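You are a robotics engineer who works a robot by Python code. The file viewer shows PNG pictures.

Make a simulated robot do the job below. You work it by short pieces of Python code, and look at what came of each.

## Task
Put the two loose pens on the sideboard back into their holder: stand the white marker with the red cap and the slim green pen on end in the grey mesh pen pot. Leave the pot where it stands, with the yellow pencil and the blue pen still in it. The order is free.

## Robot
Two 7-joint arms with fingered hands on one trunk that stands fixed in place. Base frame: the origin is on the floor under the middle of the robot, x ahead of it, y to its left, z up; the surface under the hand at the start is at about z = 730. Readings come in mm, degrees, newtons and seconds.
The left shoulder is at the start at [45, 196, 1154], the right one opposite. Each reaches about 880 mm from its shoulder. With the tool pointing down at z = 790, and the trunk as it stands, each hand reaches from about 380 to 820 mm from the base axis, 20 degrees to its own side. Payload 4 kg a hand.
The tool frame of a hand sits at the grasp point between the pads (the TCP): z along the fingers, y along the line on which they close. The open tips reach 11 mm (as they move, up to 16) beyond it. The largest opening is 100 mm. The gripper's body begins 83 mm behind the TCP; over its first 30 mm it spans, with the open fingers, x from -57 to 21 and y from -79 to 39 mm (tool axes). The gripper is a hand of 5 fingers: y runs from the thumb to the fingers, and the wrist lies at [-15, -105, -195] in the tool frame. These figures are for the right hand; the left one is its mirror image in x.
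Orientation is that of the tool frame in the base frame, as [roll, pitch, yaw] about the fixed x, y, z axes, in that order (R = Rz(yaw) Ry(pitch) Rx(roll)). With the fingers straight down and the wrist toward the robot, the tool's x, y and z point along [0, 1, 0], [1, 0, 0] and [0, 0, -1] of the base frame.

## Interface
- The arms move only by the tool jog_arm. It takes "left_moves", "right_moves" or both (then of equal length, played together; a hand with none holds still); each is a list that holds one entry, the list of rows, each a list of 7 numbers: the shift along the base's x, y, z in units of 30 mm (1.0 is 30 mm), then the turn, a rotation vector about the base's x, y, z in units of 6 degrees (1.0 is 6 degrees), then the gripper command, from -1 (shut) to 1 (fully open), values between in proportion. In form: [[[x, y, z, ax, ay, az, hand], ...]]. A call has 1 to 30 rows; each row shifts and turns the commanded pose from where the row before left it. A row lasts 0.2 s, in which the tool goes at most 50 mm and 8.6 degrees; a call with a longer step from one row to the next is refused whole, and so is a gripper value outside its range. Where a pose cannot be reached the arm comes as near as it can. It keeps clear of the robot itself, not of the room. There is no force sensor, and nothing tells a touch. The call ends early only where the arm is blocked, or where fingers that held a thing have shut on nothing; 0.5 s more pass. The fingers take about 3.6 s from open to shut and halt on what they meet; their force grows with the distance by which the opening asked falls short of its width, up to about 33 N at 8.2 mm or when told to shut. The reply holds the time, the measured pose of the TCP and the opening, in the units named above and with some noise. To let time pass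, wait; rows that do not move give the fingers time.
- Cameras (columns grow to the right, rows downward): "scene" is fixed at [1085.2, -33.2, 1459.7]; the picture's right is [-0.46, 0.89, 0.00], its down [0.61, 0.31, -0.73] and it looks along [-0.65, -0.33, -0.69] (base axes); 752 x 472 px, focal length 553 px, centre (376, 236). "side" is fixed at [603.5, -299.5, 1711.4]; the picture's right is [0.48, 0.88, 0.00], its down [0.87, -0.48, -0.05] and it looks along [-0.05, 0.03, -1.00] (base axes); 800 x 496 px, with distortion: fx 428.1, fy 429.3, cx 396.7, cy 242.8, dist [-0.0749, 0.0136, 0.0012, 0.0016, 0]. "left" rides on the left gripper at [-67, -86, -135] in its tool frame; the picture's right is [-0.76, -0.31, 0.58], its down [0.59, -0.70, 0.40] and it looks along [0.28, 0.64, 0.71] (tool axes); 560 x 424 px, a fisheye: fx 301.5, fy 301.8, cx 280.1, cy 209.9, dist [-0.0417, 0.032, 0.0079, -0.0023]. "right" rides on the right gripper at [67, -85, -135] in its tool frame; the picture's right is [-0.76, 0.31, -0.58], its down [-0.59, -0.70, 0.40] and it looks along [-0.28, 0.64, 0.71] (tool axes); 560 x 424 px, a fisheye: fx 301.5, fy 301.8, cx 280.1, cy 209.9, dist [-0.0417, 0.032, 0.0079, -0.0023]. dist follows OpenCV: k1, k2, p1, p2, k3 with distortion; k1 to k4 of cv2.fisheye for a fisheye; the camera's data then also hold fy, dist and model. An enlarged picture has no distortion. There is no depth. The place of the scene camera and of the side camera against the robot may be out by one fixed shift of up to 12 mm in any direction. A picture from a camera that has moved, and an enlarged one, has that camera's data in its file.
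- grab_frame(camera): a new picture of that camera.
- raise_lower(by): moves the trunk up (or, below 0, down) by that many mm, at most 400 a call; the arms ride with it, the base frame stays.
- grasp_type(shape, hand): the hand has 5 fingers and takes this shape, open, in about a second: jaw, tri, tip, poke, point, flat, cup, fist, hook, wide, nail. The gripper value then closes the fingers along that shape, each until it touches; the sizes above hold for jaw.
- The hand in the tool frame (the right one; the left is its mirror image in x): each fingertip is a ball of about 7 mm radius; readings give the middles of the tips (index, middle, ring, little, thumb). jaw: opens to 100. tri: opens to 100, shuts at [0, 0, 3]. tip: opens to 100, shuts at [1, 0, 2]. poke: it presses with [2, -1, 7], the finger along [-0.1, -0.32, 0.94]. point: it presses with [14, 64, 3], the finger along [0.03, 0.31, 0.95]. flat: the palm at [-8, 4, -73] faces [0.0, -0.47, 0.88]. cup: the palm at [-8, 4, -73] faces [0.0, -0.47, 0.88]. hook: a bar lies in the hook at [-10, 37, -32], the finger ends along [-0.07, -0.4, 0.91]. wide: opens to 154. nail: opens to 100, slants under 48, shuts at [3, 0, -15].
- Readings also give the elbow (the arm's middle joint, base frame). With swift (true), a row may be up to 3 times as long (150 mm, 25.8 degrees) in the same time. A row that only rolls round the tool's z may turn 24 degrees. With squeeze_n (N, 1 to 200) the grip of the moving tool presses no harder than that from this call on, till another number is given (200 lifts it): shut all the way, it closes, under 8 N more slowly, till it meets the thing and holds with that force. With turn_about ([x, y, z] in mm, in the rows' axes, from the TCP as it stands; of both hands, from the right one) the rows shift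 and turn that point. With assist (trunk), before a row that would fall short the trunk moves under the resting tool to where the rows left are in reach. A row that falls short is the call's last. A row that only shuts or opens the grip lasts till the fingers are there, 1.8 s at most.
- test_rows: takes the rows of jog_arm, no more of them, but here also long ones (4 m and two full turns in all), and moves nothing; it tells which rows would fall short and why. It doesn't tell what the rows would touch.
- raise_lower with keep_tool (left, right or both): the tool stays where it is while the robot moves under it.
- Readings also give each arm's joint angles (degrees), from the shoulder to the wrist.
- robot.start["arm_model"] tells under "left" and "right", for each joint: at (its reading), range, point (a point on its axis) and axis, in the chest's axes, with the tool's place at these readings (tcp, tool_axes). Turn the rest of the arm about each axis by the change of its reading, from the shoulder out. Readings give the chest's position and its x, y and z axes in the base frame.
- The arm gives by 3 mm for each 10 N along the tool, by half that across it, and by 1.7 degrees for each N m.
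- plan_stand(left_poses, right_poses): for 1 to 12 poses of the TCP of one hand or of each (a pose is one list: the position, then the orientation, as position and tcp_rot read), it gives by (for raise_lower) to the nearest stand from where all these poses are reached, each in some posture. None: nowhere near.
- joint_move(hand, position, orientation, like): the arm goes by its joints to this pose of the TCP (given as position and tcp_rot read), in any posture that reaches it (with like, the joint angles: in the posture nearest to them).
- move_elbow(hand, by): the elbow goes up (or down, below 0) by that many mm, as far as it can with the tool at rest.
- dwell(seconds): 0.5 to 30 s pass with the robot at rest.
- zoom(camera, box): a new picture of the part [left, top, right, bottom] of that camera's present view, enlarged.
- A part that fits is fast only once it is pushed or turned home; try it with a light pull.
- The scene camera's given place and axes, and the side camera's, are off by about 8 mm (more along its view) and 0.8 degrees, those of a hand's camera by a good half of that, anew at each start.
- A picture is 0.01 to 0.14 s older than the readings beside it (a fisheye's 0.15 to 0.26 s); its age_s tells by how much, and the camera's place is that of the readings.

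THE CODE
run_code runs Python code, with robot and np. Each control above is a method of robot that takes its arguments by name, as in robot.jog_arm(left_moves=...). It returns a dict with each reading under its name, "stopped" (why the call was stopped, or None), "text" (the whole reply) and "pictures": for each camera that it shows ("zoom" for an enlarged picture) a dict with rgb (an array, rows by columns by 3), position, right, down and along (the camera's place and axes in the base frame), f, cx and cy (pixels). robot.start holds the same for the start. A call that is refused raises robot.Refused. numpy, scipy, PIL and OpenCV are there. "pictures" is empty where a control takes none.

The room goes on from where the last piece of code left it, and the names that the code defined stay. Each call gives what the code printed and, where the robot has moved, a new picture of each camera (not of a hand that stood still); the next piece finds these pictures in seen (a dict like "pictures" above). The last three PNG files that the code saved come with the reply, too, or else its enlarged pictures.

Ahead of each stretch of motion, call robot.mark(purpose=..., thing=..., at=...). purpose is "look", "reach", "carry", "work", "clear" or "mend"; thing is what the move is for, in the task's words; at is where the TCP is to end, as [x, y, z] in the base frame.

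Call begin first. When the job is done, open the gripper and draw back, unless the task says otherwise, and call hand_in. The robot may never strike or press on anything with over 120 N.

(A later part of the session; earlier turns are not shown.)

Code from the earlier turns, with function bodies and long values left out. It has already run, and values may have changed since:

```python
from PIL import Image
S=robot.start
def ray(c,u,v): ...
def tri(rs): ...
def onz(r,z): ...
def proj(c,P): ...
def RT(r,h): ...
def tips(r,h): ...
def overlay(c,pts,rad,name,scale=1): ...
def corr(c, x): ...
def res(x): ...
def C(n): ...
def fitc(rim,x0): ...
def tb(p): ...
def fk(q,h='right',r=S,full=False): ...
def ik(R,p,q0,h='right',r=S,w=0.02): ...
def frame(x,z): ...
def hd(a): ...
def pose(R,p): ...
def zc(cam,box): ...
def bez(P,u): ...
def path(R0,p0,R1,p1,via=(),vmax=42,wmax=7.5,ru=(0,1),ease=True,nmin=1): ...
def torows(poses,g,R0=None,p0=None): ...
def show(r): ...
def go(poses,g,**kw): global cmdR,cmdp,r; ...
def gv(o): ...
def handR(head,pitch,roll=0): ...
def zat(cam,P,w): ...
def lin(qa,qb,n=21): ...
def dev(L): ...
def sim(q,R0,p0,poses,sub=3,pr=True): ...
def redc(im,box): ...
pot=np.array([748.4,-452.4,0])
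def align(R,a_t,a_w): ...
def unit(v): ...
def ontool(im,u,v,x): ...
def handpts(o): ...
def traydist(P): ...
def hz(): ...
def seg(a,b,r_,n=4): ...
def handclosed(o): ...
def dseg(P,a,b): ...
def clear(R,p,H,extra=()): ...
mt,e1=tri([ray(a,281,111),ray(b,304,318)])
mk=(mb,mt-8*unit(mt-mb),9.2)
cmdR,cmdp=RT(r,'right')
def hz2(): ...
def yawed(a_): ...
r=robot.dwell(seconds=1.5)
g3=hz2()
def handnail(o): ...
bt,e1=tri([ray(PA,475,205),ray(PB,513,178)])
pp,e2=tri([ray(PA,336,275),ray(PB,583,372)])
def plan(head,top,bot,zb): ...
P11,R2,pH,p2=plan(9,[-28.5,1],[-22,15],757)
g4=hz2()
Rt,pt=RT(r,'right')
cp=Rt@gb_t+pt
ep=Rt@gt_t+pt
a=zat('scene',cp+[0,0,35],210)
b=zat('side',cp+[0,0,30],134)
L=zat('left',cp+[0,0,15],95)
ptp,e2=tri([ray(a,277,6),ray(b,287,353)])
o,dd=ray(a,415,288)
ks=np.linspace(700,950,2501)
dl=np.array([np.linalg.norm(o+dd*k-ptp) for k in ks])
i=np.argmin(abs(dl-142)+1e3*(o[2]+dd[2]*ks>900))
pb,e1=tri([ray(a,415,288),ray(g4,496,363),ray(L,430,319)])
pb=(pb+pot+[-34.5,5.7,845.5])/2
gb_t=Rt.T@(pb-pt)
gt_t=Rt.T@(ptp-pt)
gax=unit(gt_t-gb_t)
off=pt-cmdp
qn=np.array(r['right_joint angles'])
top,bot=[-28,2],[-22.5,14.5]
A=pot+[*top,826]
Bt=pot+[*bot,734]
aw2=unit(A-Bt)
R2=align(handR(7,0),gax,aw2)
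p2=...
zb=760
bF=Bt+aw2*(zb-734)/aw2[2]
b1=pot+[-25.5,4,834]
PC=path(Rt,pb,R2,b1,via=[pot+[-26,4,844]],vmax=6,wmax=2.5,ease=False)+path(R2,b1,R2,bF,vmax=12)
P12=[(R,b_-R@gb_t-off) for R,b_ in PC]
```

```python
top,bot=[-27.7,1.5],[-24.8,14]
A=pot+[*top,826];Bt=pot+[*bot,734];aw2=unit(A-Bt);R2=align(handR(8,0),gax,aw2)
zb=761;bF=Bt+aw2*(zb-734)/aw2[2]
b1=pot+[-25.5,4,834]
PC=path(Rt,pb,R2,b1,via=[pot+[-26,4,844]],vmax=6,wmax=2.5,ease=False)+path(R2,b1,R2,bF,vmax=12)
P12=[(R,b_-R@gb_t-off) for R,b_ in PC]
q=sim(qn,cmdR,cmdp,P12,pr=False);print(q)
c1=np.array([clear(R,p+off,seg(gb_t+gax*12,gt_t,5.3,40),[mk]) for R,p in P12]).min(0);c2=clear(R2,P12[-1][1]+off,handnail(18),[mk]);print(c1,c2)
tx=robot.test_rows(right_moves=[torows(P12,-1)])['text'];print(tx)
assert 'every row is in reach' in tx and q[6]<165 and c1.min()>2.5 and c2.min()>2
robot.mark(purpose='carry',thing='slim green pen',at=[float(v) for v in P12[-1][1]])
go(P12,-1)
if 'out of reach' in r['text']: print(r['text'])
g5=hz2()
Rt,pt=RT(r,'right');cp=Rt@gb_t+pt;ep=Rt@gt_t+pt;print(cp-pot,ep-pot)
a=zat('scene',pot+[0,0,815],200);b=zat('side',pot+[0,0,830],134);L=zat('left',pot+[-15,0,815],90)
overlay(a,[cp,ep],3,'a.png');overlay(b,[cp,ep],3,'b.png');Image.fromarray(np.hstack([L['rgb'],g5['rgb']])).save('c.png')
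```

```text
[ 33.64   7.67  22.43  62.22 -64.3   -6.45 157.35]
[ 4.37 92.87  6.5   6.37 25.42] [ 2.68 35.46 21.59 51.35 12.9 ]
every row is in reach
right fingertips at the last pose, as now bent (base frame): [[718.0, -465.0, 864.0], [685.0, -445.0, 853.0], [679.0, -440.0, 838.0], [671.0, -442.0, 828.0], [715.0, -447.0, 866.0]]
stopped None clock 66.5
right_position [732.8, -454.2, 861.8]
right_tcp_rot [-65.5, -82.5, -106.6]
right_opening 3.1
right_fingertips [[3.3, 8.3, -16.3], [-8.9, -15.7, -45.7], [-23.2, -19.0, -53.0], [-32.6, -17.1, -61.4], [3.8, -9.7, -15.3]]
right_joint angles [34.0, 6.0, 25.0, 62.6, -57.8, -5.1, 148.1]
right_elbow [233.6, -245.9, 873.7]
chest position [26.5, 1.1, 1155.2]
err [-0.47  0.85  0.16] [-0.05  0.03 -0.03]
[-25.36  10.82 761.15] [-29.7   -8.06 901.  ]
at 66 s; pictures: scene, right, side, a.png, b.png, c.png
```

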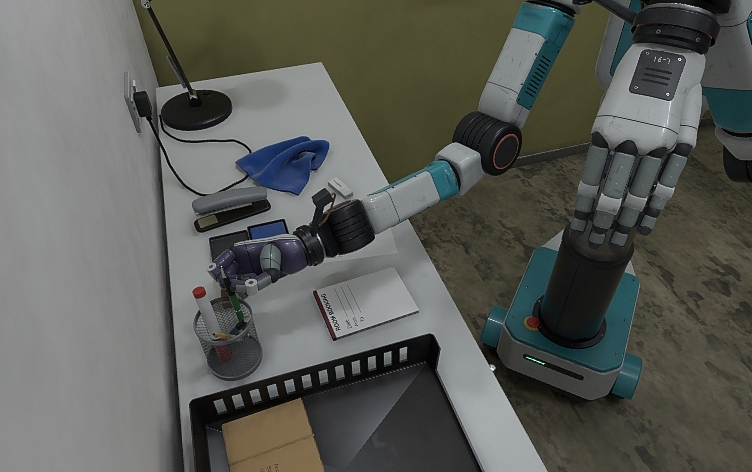

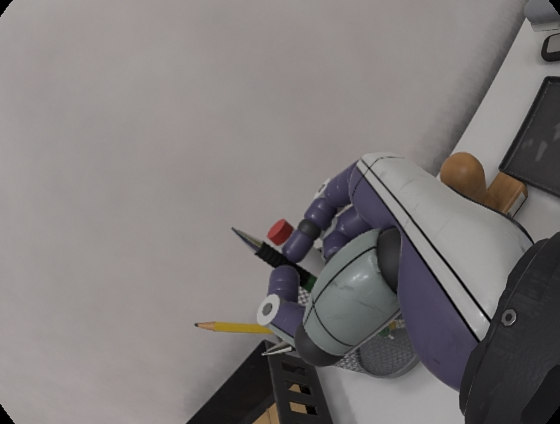

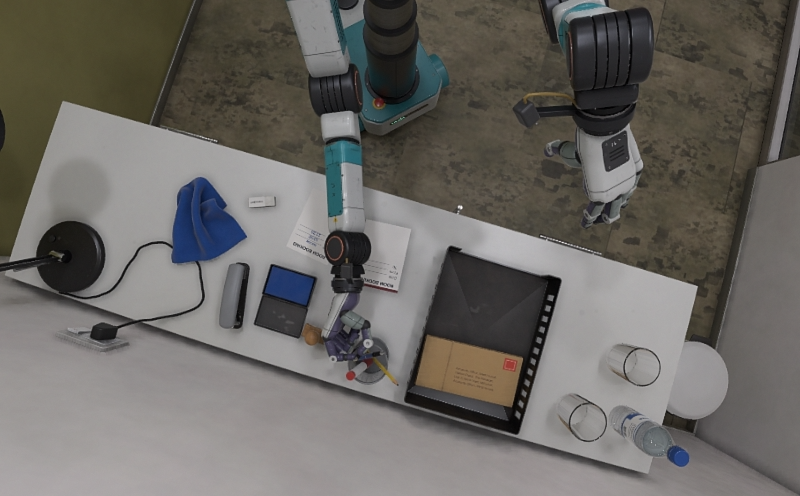

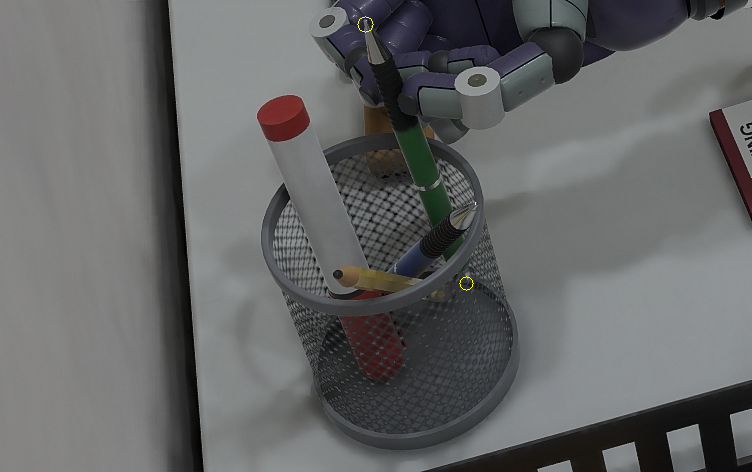

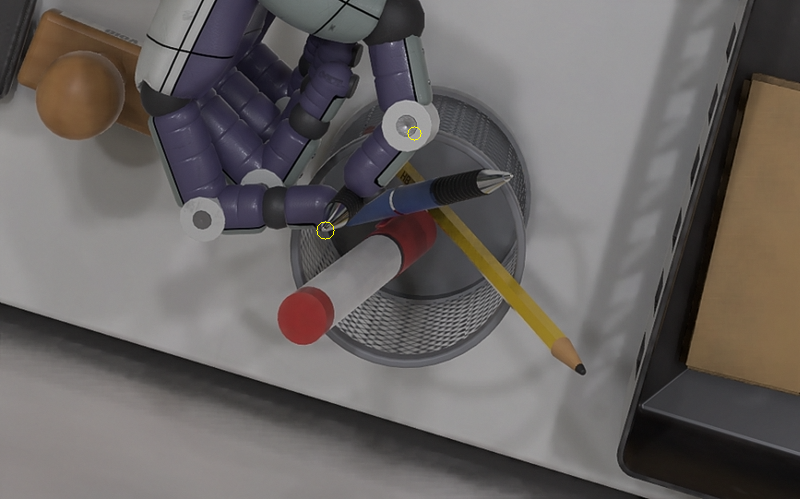

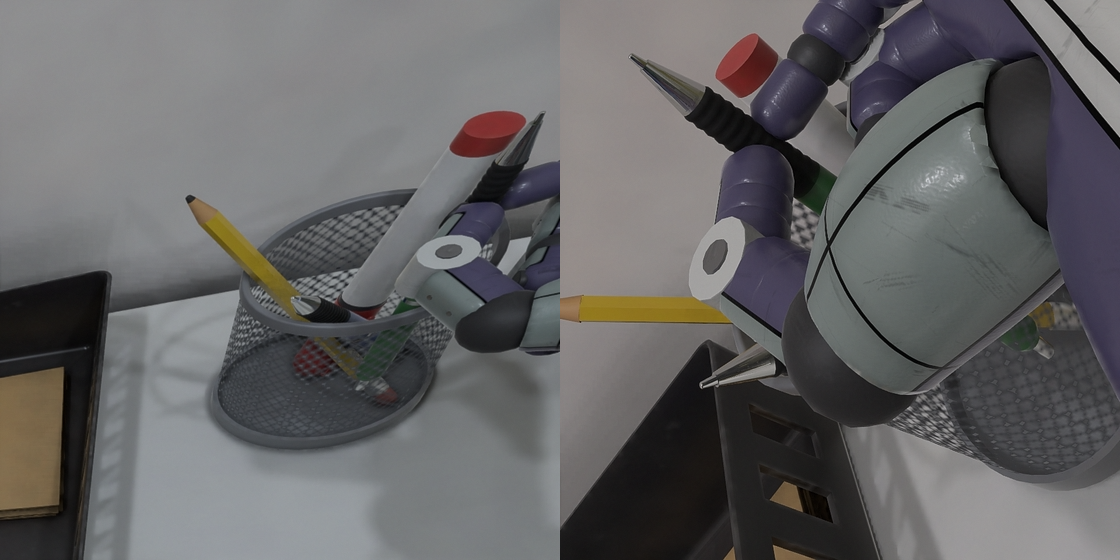

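```python
robot.mark(purpose='clear',thing='slim green pen',at=[600,-420,985])
go([(cmdR,cmdp)],gv(20))
a=zat('scene',pot+[0,0,815],200);b=zat('side',pot+[0,0,830],134);L=zat('left',pot+[-15,0,815],90);g6=hz2()
Image.fromarray(a['rgb']).save('a.png');Image.fromarray(b['rgb']).save('b.png');Image.fromarray(np.hstack([L['rgb'],g6['rgb']])).save('c.png')
```

```text
stopped None clock 68.0
right_position [732.7, -454.4, 861.8]
right_tcp_rot [-66.2, -82.5, -105.9]
right_opening 20.2
right_fingertips [[3.2, 17.9, -14.1], [-8.1, -14.0, -37.7], [-24.1, -17.0, -41.9], [-33.0, -16.2, -48.9], [2.7, -17.4, -14.7]]
right_joint angles [34.0, 6.1, 24.9, 62.6, -57.7, -5.2, 148.1]
right_elbow [233.6, -245.9, 873.7]
chest position [26.5, 1.1, 1155.2]
err [-0.57  0.65  0.16] [-0.02  0.12 -0.03]
at 68 s; pictures: scene, right, side, a.png, b.png, c.png
```

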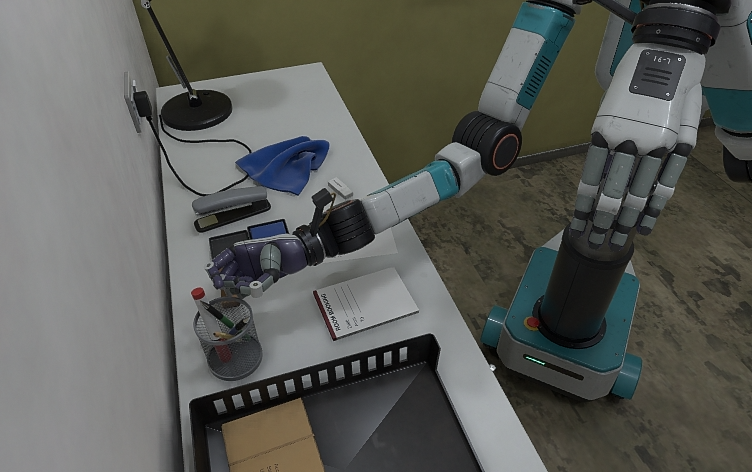

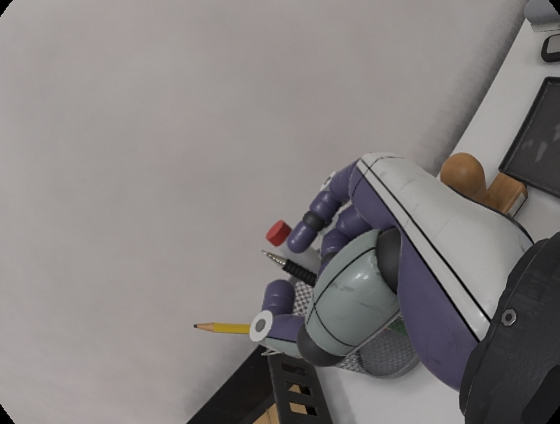

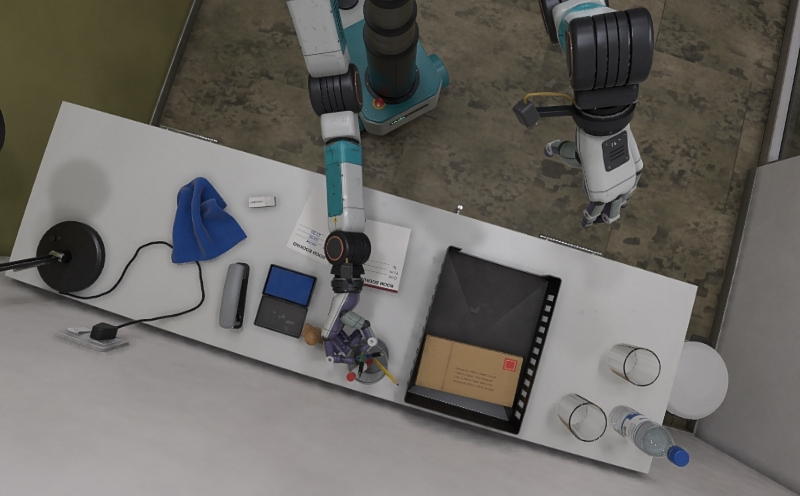

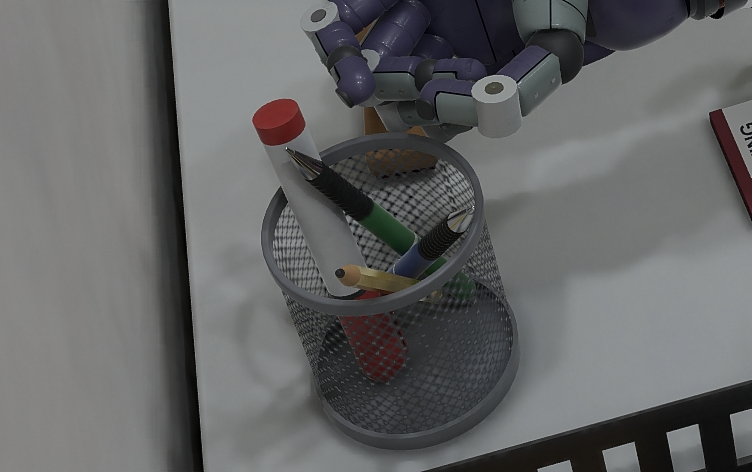

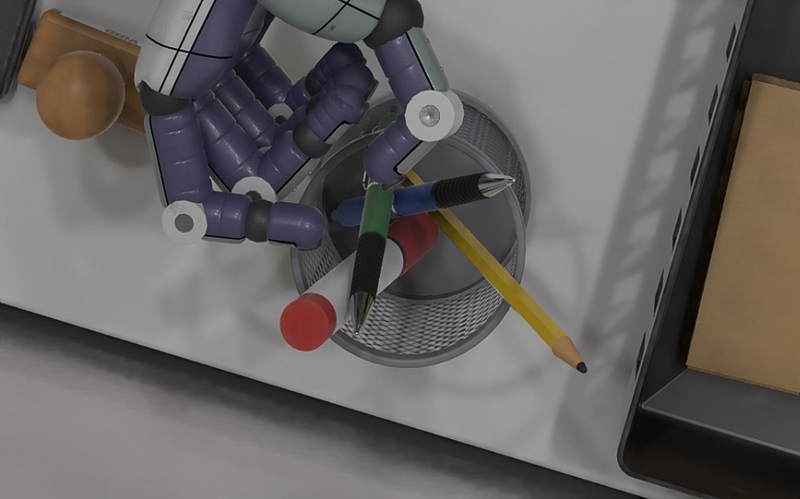

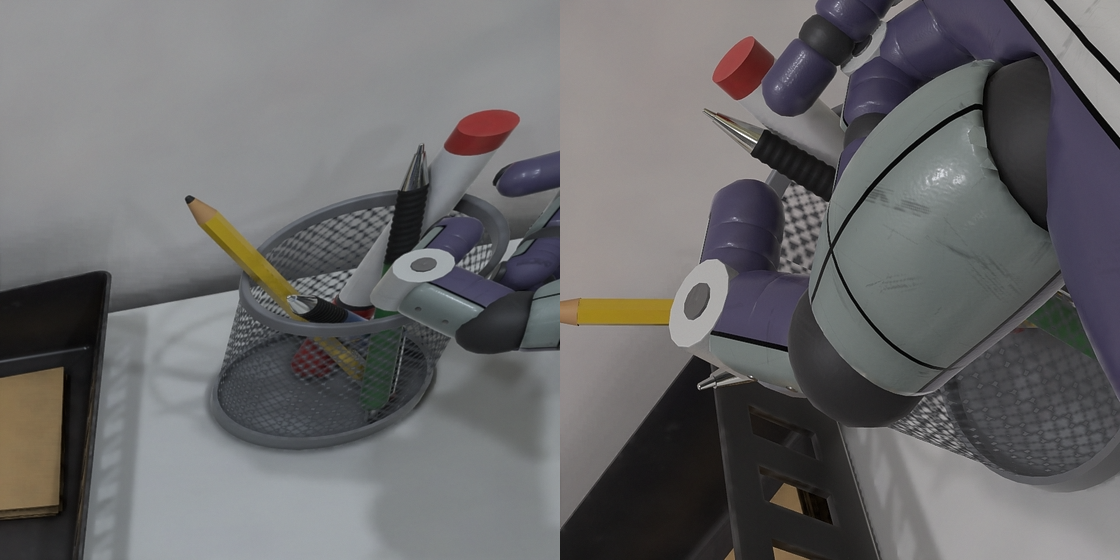

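```python
Re=handR(8,12);pe_=np.array([605,-455,970.])
P13=path(cmdR,cmdp,Re,pe_,via=[cmdp+[-55,0,30]],vmax=20,ru=(0.15,1))
n=len(P13);O=[20,20,20]+list(np.linspace(35,100,n-3))
print(np.array([clear(R,p,handnail(o),[mk]).min() for (R,p),o in zip(P13,O)]).round(0))
q=sim(np.array(r['right_joint angles']),cmdR,cmdp,P13,pr=False);print(q)
tx=robot.test_rows(right_moves=[torows(P13,1)])['text'];print(tx)
assert 'every row is in reach' in tx
robot.mark(purpose='clear',thing='slim green pen',at=[float(v) for v in pe_])
go(P13,[gv(o) for o in O])
r=robot.dwell(seconds=1.5);print(r['right_opening'])
a=zat('scene',pot+[0,0,815],200);b=zat('side',pot+[0,0,830],134);L=zat('left',pot+[-15,0,815],90)
for n_,im in zip('abc',(a,b,L)): Image.fromarray(im['rgb']).save(n_+'.png')
```

```text
[  9.  23.  42.  62.  74.  89. 105. 122. 140. 152. 158.]
[ 10.11  36.65   5.71 110.39 -12.01 -50.55 129.15]
every row is in reach
right fingertips at the last pose, as now bent (base frame): [[594.0, -474.0, 976.0], [564.0, -446.0, 970.0], [557.0, -444.0, 955.0], [547.0, -446.0, 948.0], [588.0, -439.0, 976.0]]
stopped None clock 70.7
right_position [604.2, -453.9, 970.1]
right_tcp_rot [178.6, -77.9, 9.4]
right_opening 66.9
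right_fingertips [[0.4, 41.8, 0.5], [-8.2, -12.2, -31.4], [-24.4, -17.2, -41.8], [-33.1, -16.7, -48.7], [0.2, -42.4, -0.6]]
right_joint angles [10.0, 37.1, 5.1, 110.6, -12.6, -50.8, 130.0]
right_elbow [104.0, -405.1, 884.7]
chest position [26.5, 1.1, 1155.2]
err [-0.8  1.1  0.1] [-0.3   0.05  0.03]
99.9
at 72 s; pictures: scene, right, side, a.png, b.png, c.png
```

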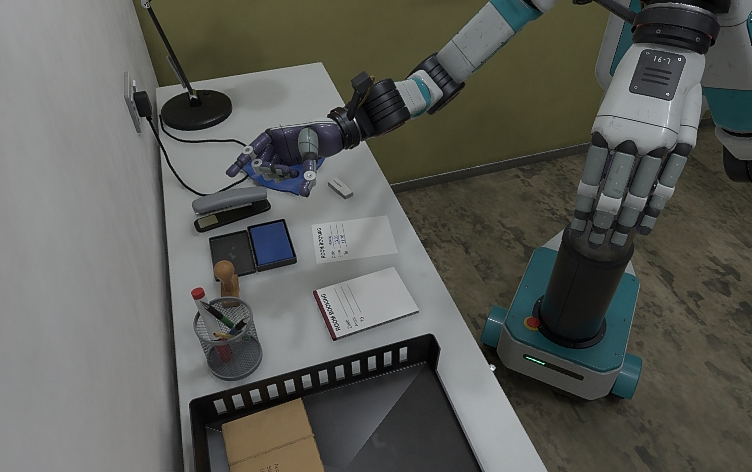

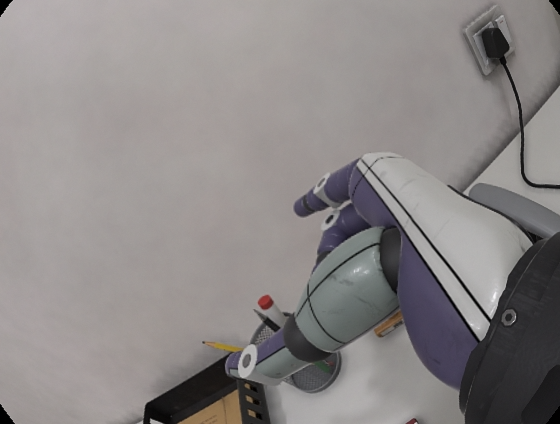

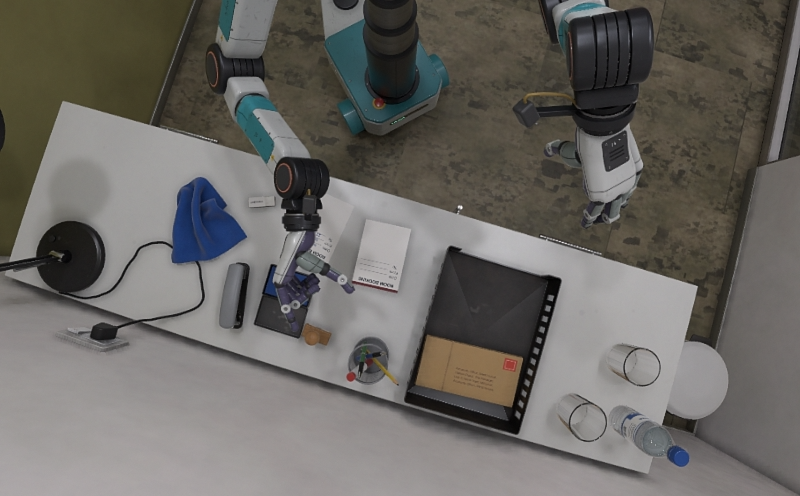

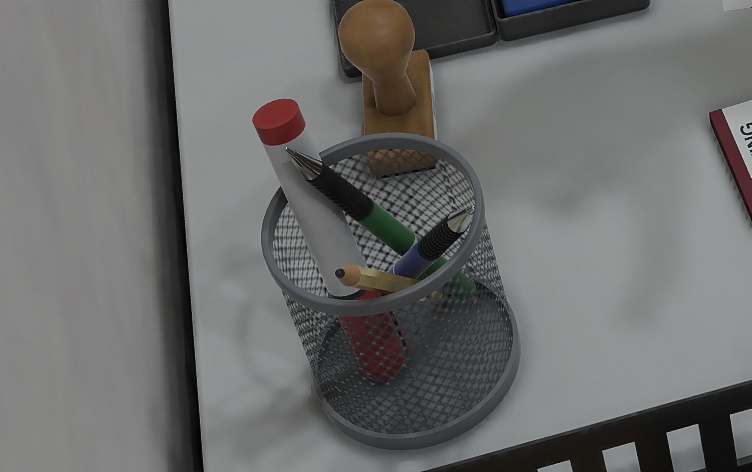

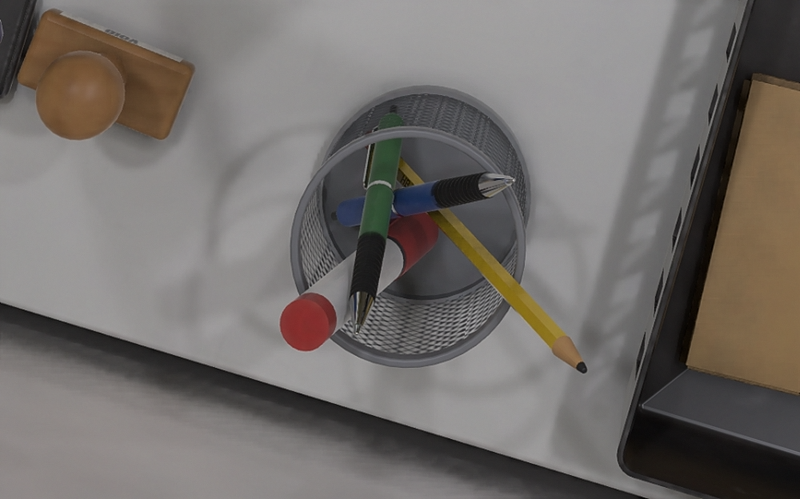

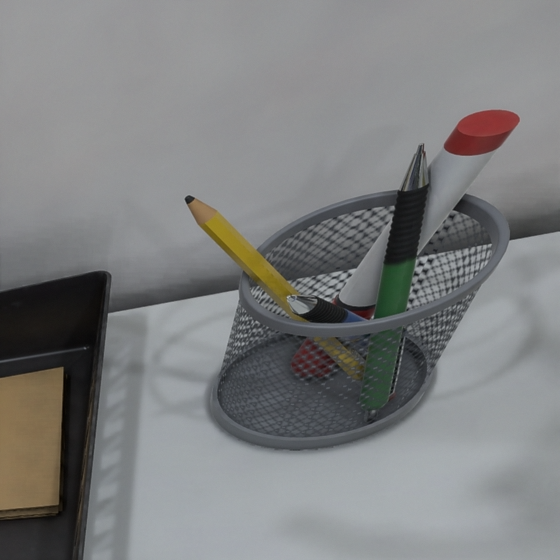

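```python
t_,e=tri([ray(a,286,149),ray(b,357,333)]);b_,e2=tri([ray(b,394,107),ray(L,377,420)])
print('green',t_-pot,b_-pot,np.linalg.norm(t_-b_),np.degrees(np.arccos(unit(t_-b_)[2])))
t_,e=tri([ray(a,277,114),ray(b,306,323)]);b_,e2=tri([ray(a,385,365),ray(b,417,231)])
print('marker',t_-pot,b_-pot,np.degrees(np.arccos(unit(t_-b_)[2])))
print('rim',[np.linalg.norm((onz(ray(b,u,v),825.5)-pot)[:2]).round(1) for u,v in[(290,246),(526,246),(408,126),(408,367)]])
now=robot.grab_frame(camera='side')['pictures']['side']['rgb']
Image.fromarray(np.clip(3*abs(now.astype(int)-S['pictures']['side']['rgb'].astype(int)),0,255).astype(np.uint8)).save('d.png')
```

```text
green [ 10.1  -21.43 866.38] [-34.69   5.15 737.27] 139.2215267235666 21.970379350389432
marker [ -0.97 -34.61 867.35] [ 10.44  -8.68 737.76] 12.330462189280075
rim [np.float64(41.3), np.float64(41.0), np.float64(41.4), np.float64(41.4)]
at 72 s; pictures: d.png
```

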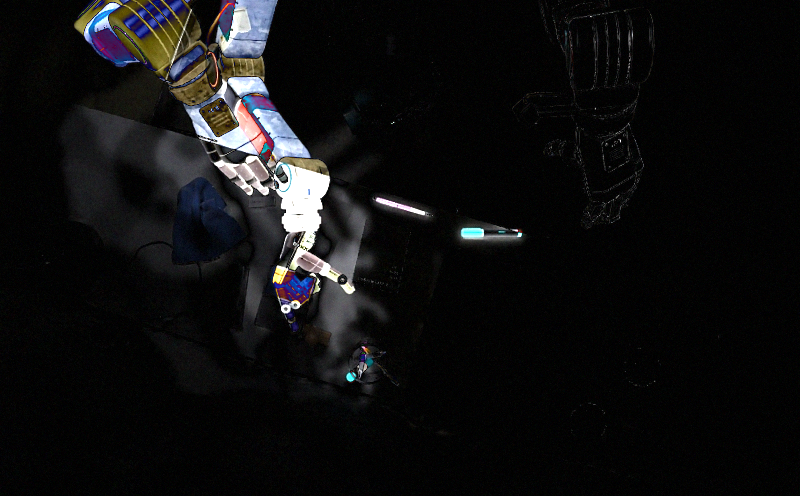

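Request:
hand_in()

```text
Handed in.
```

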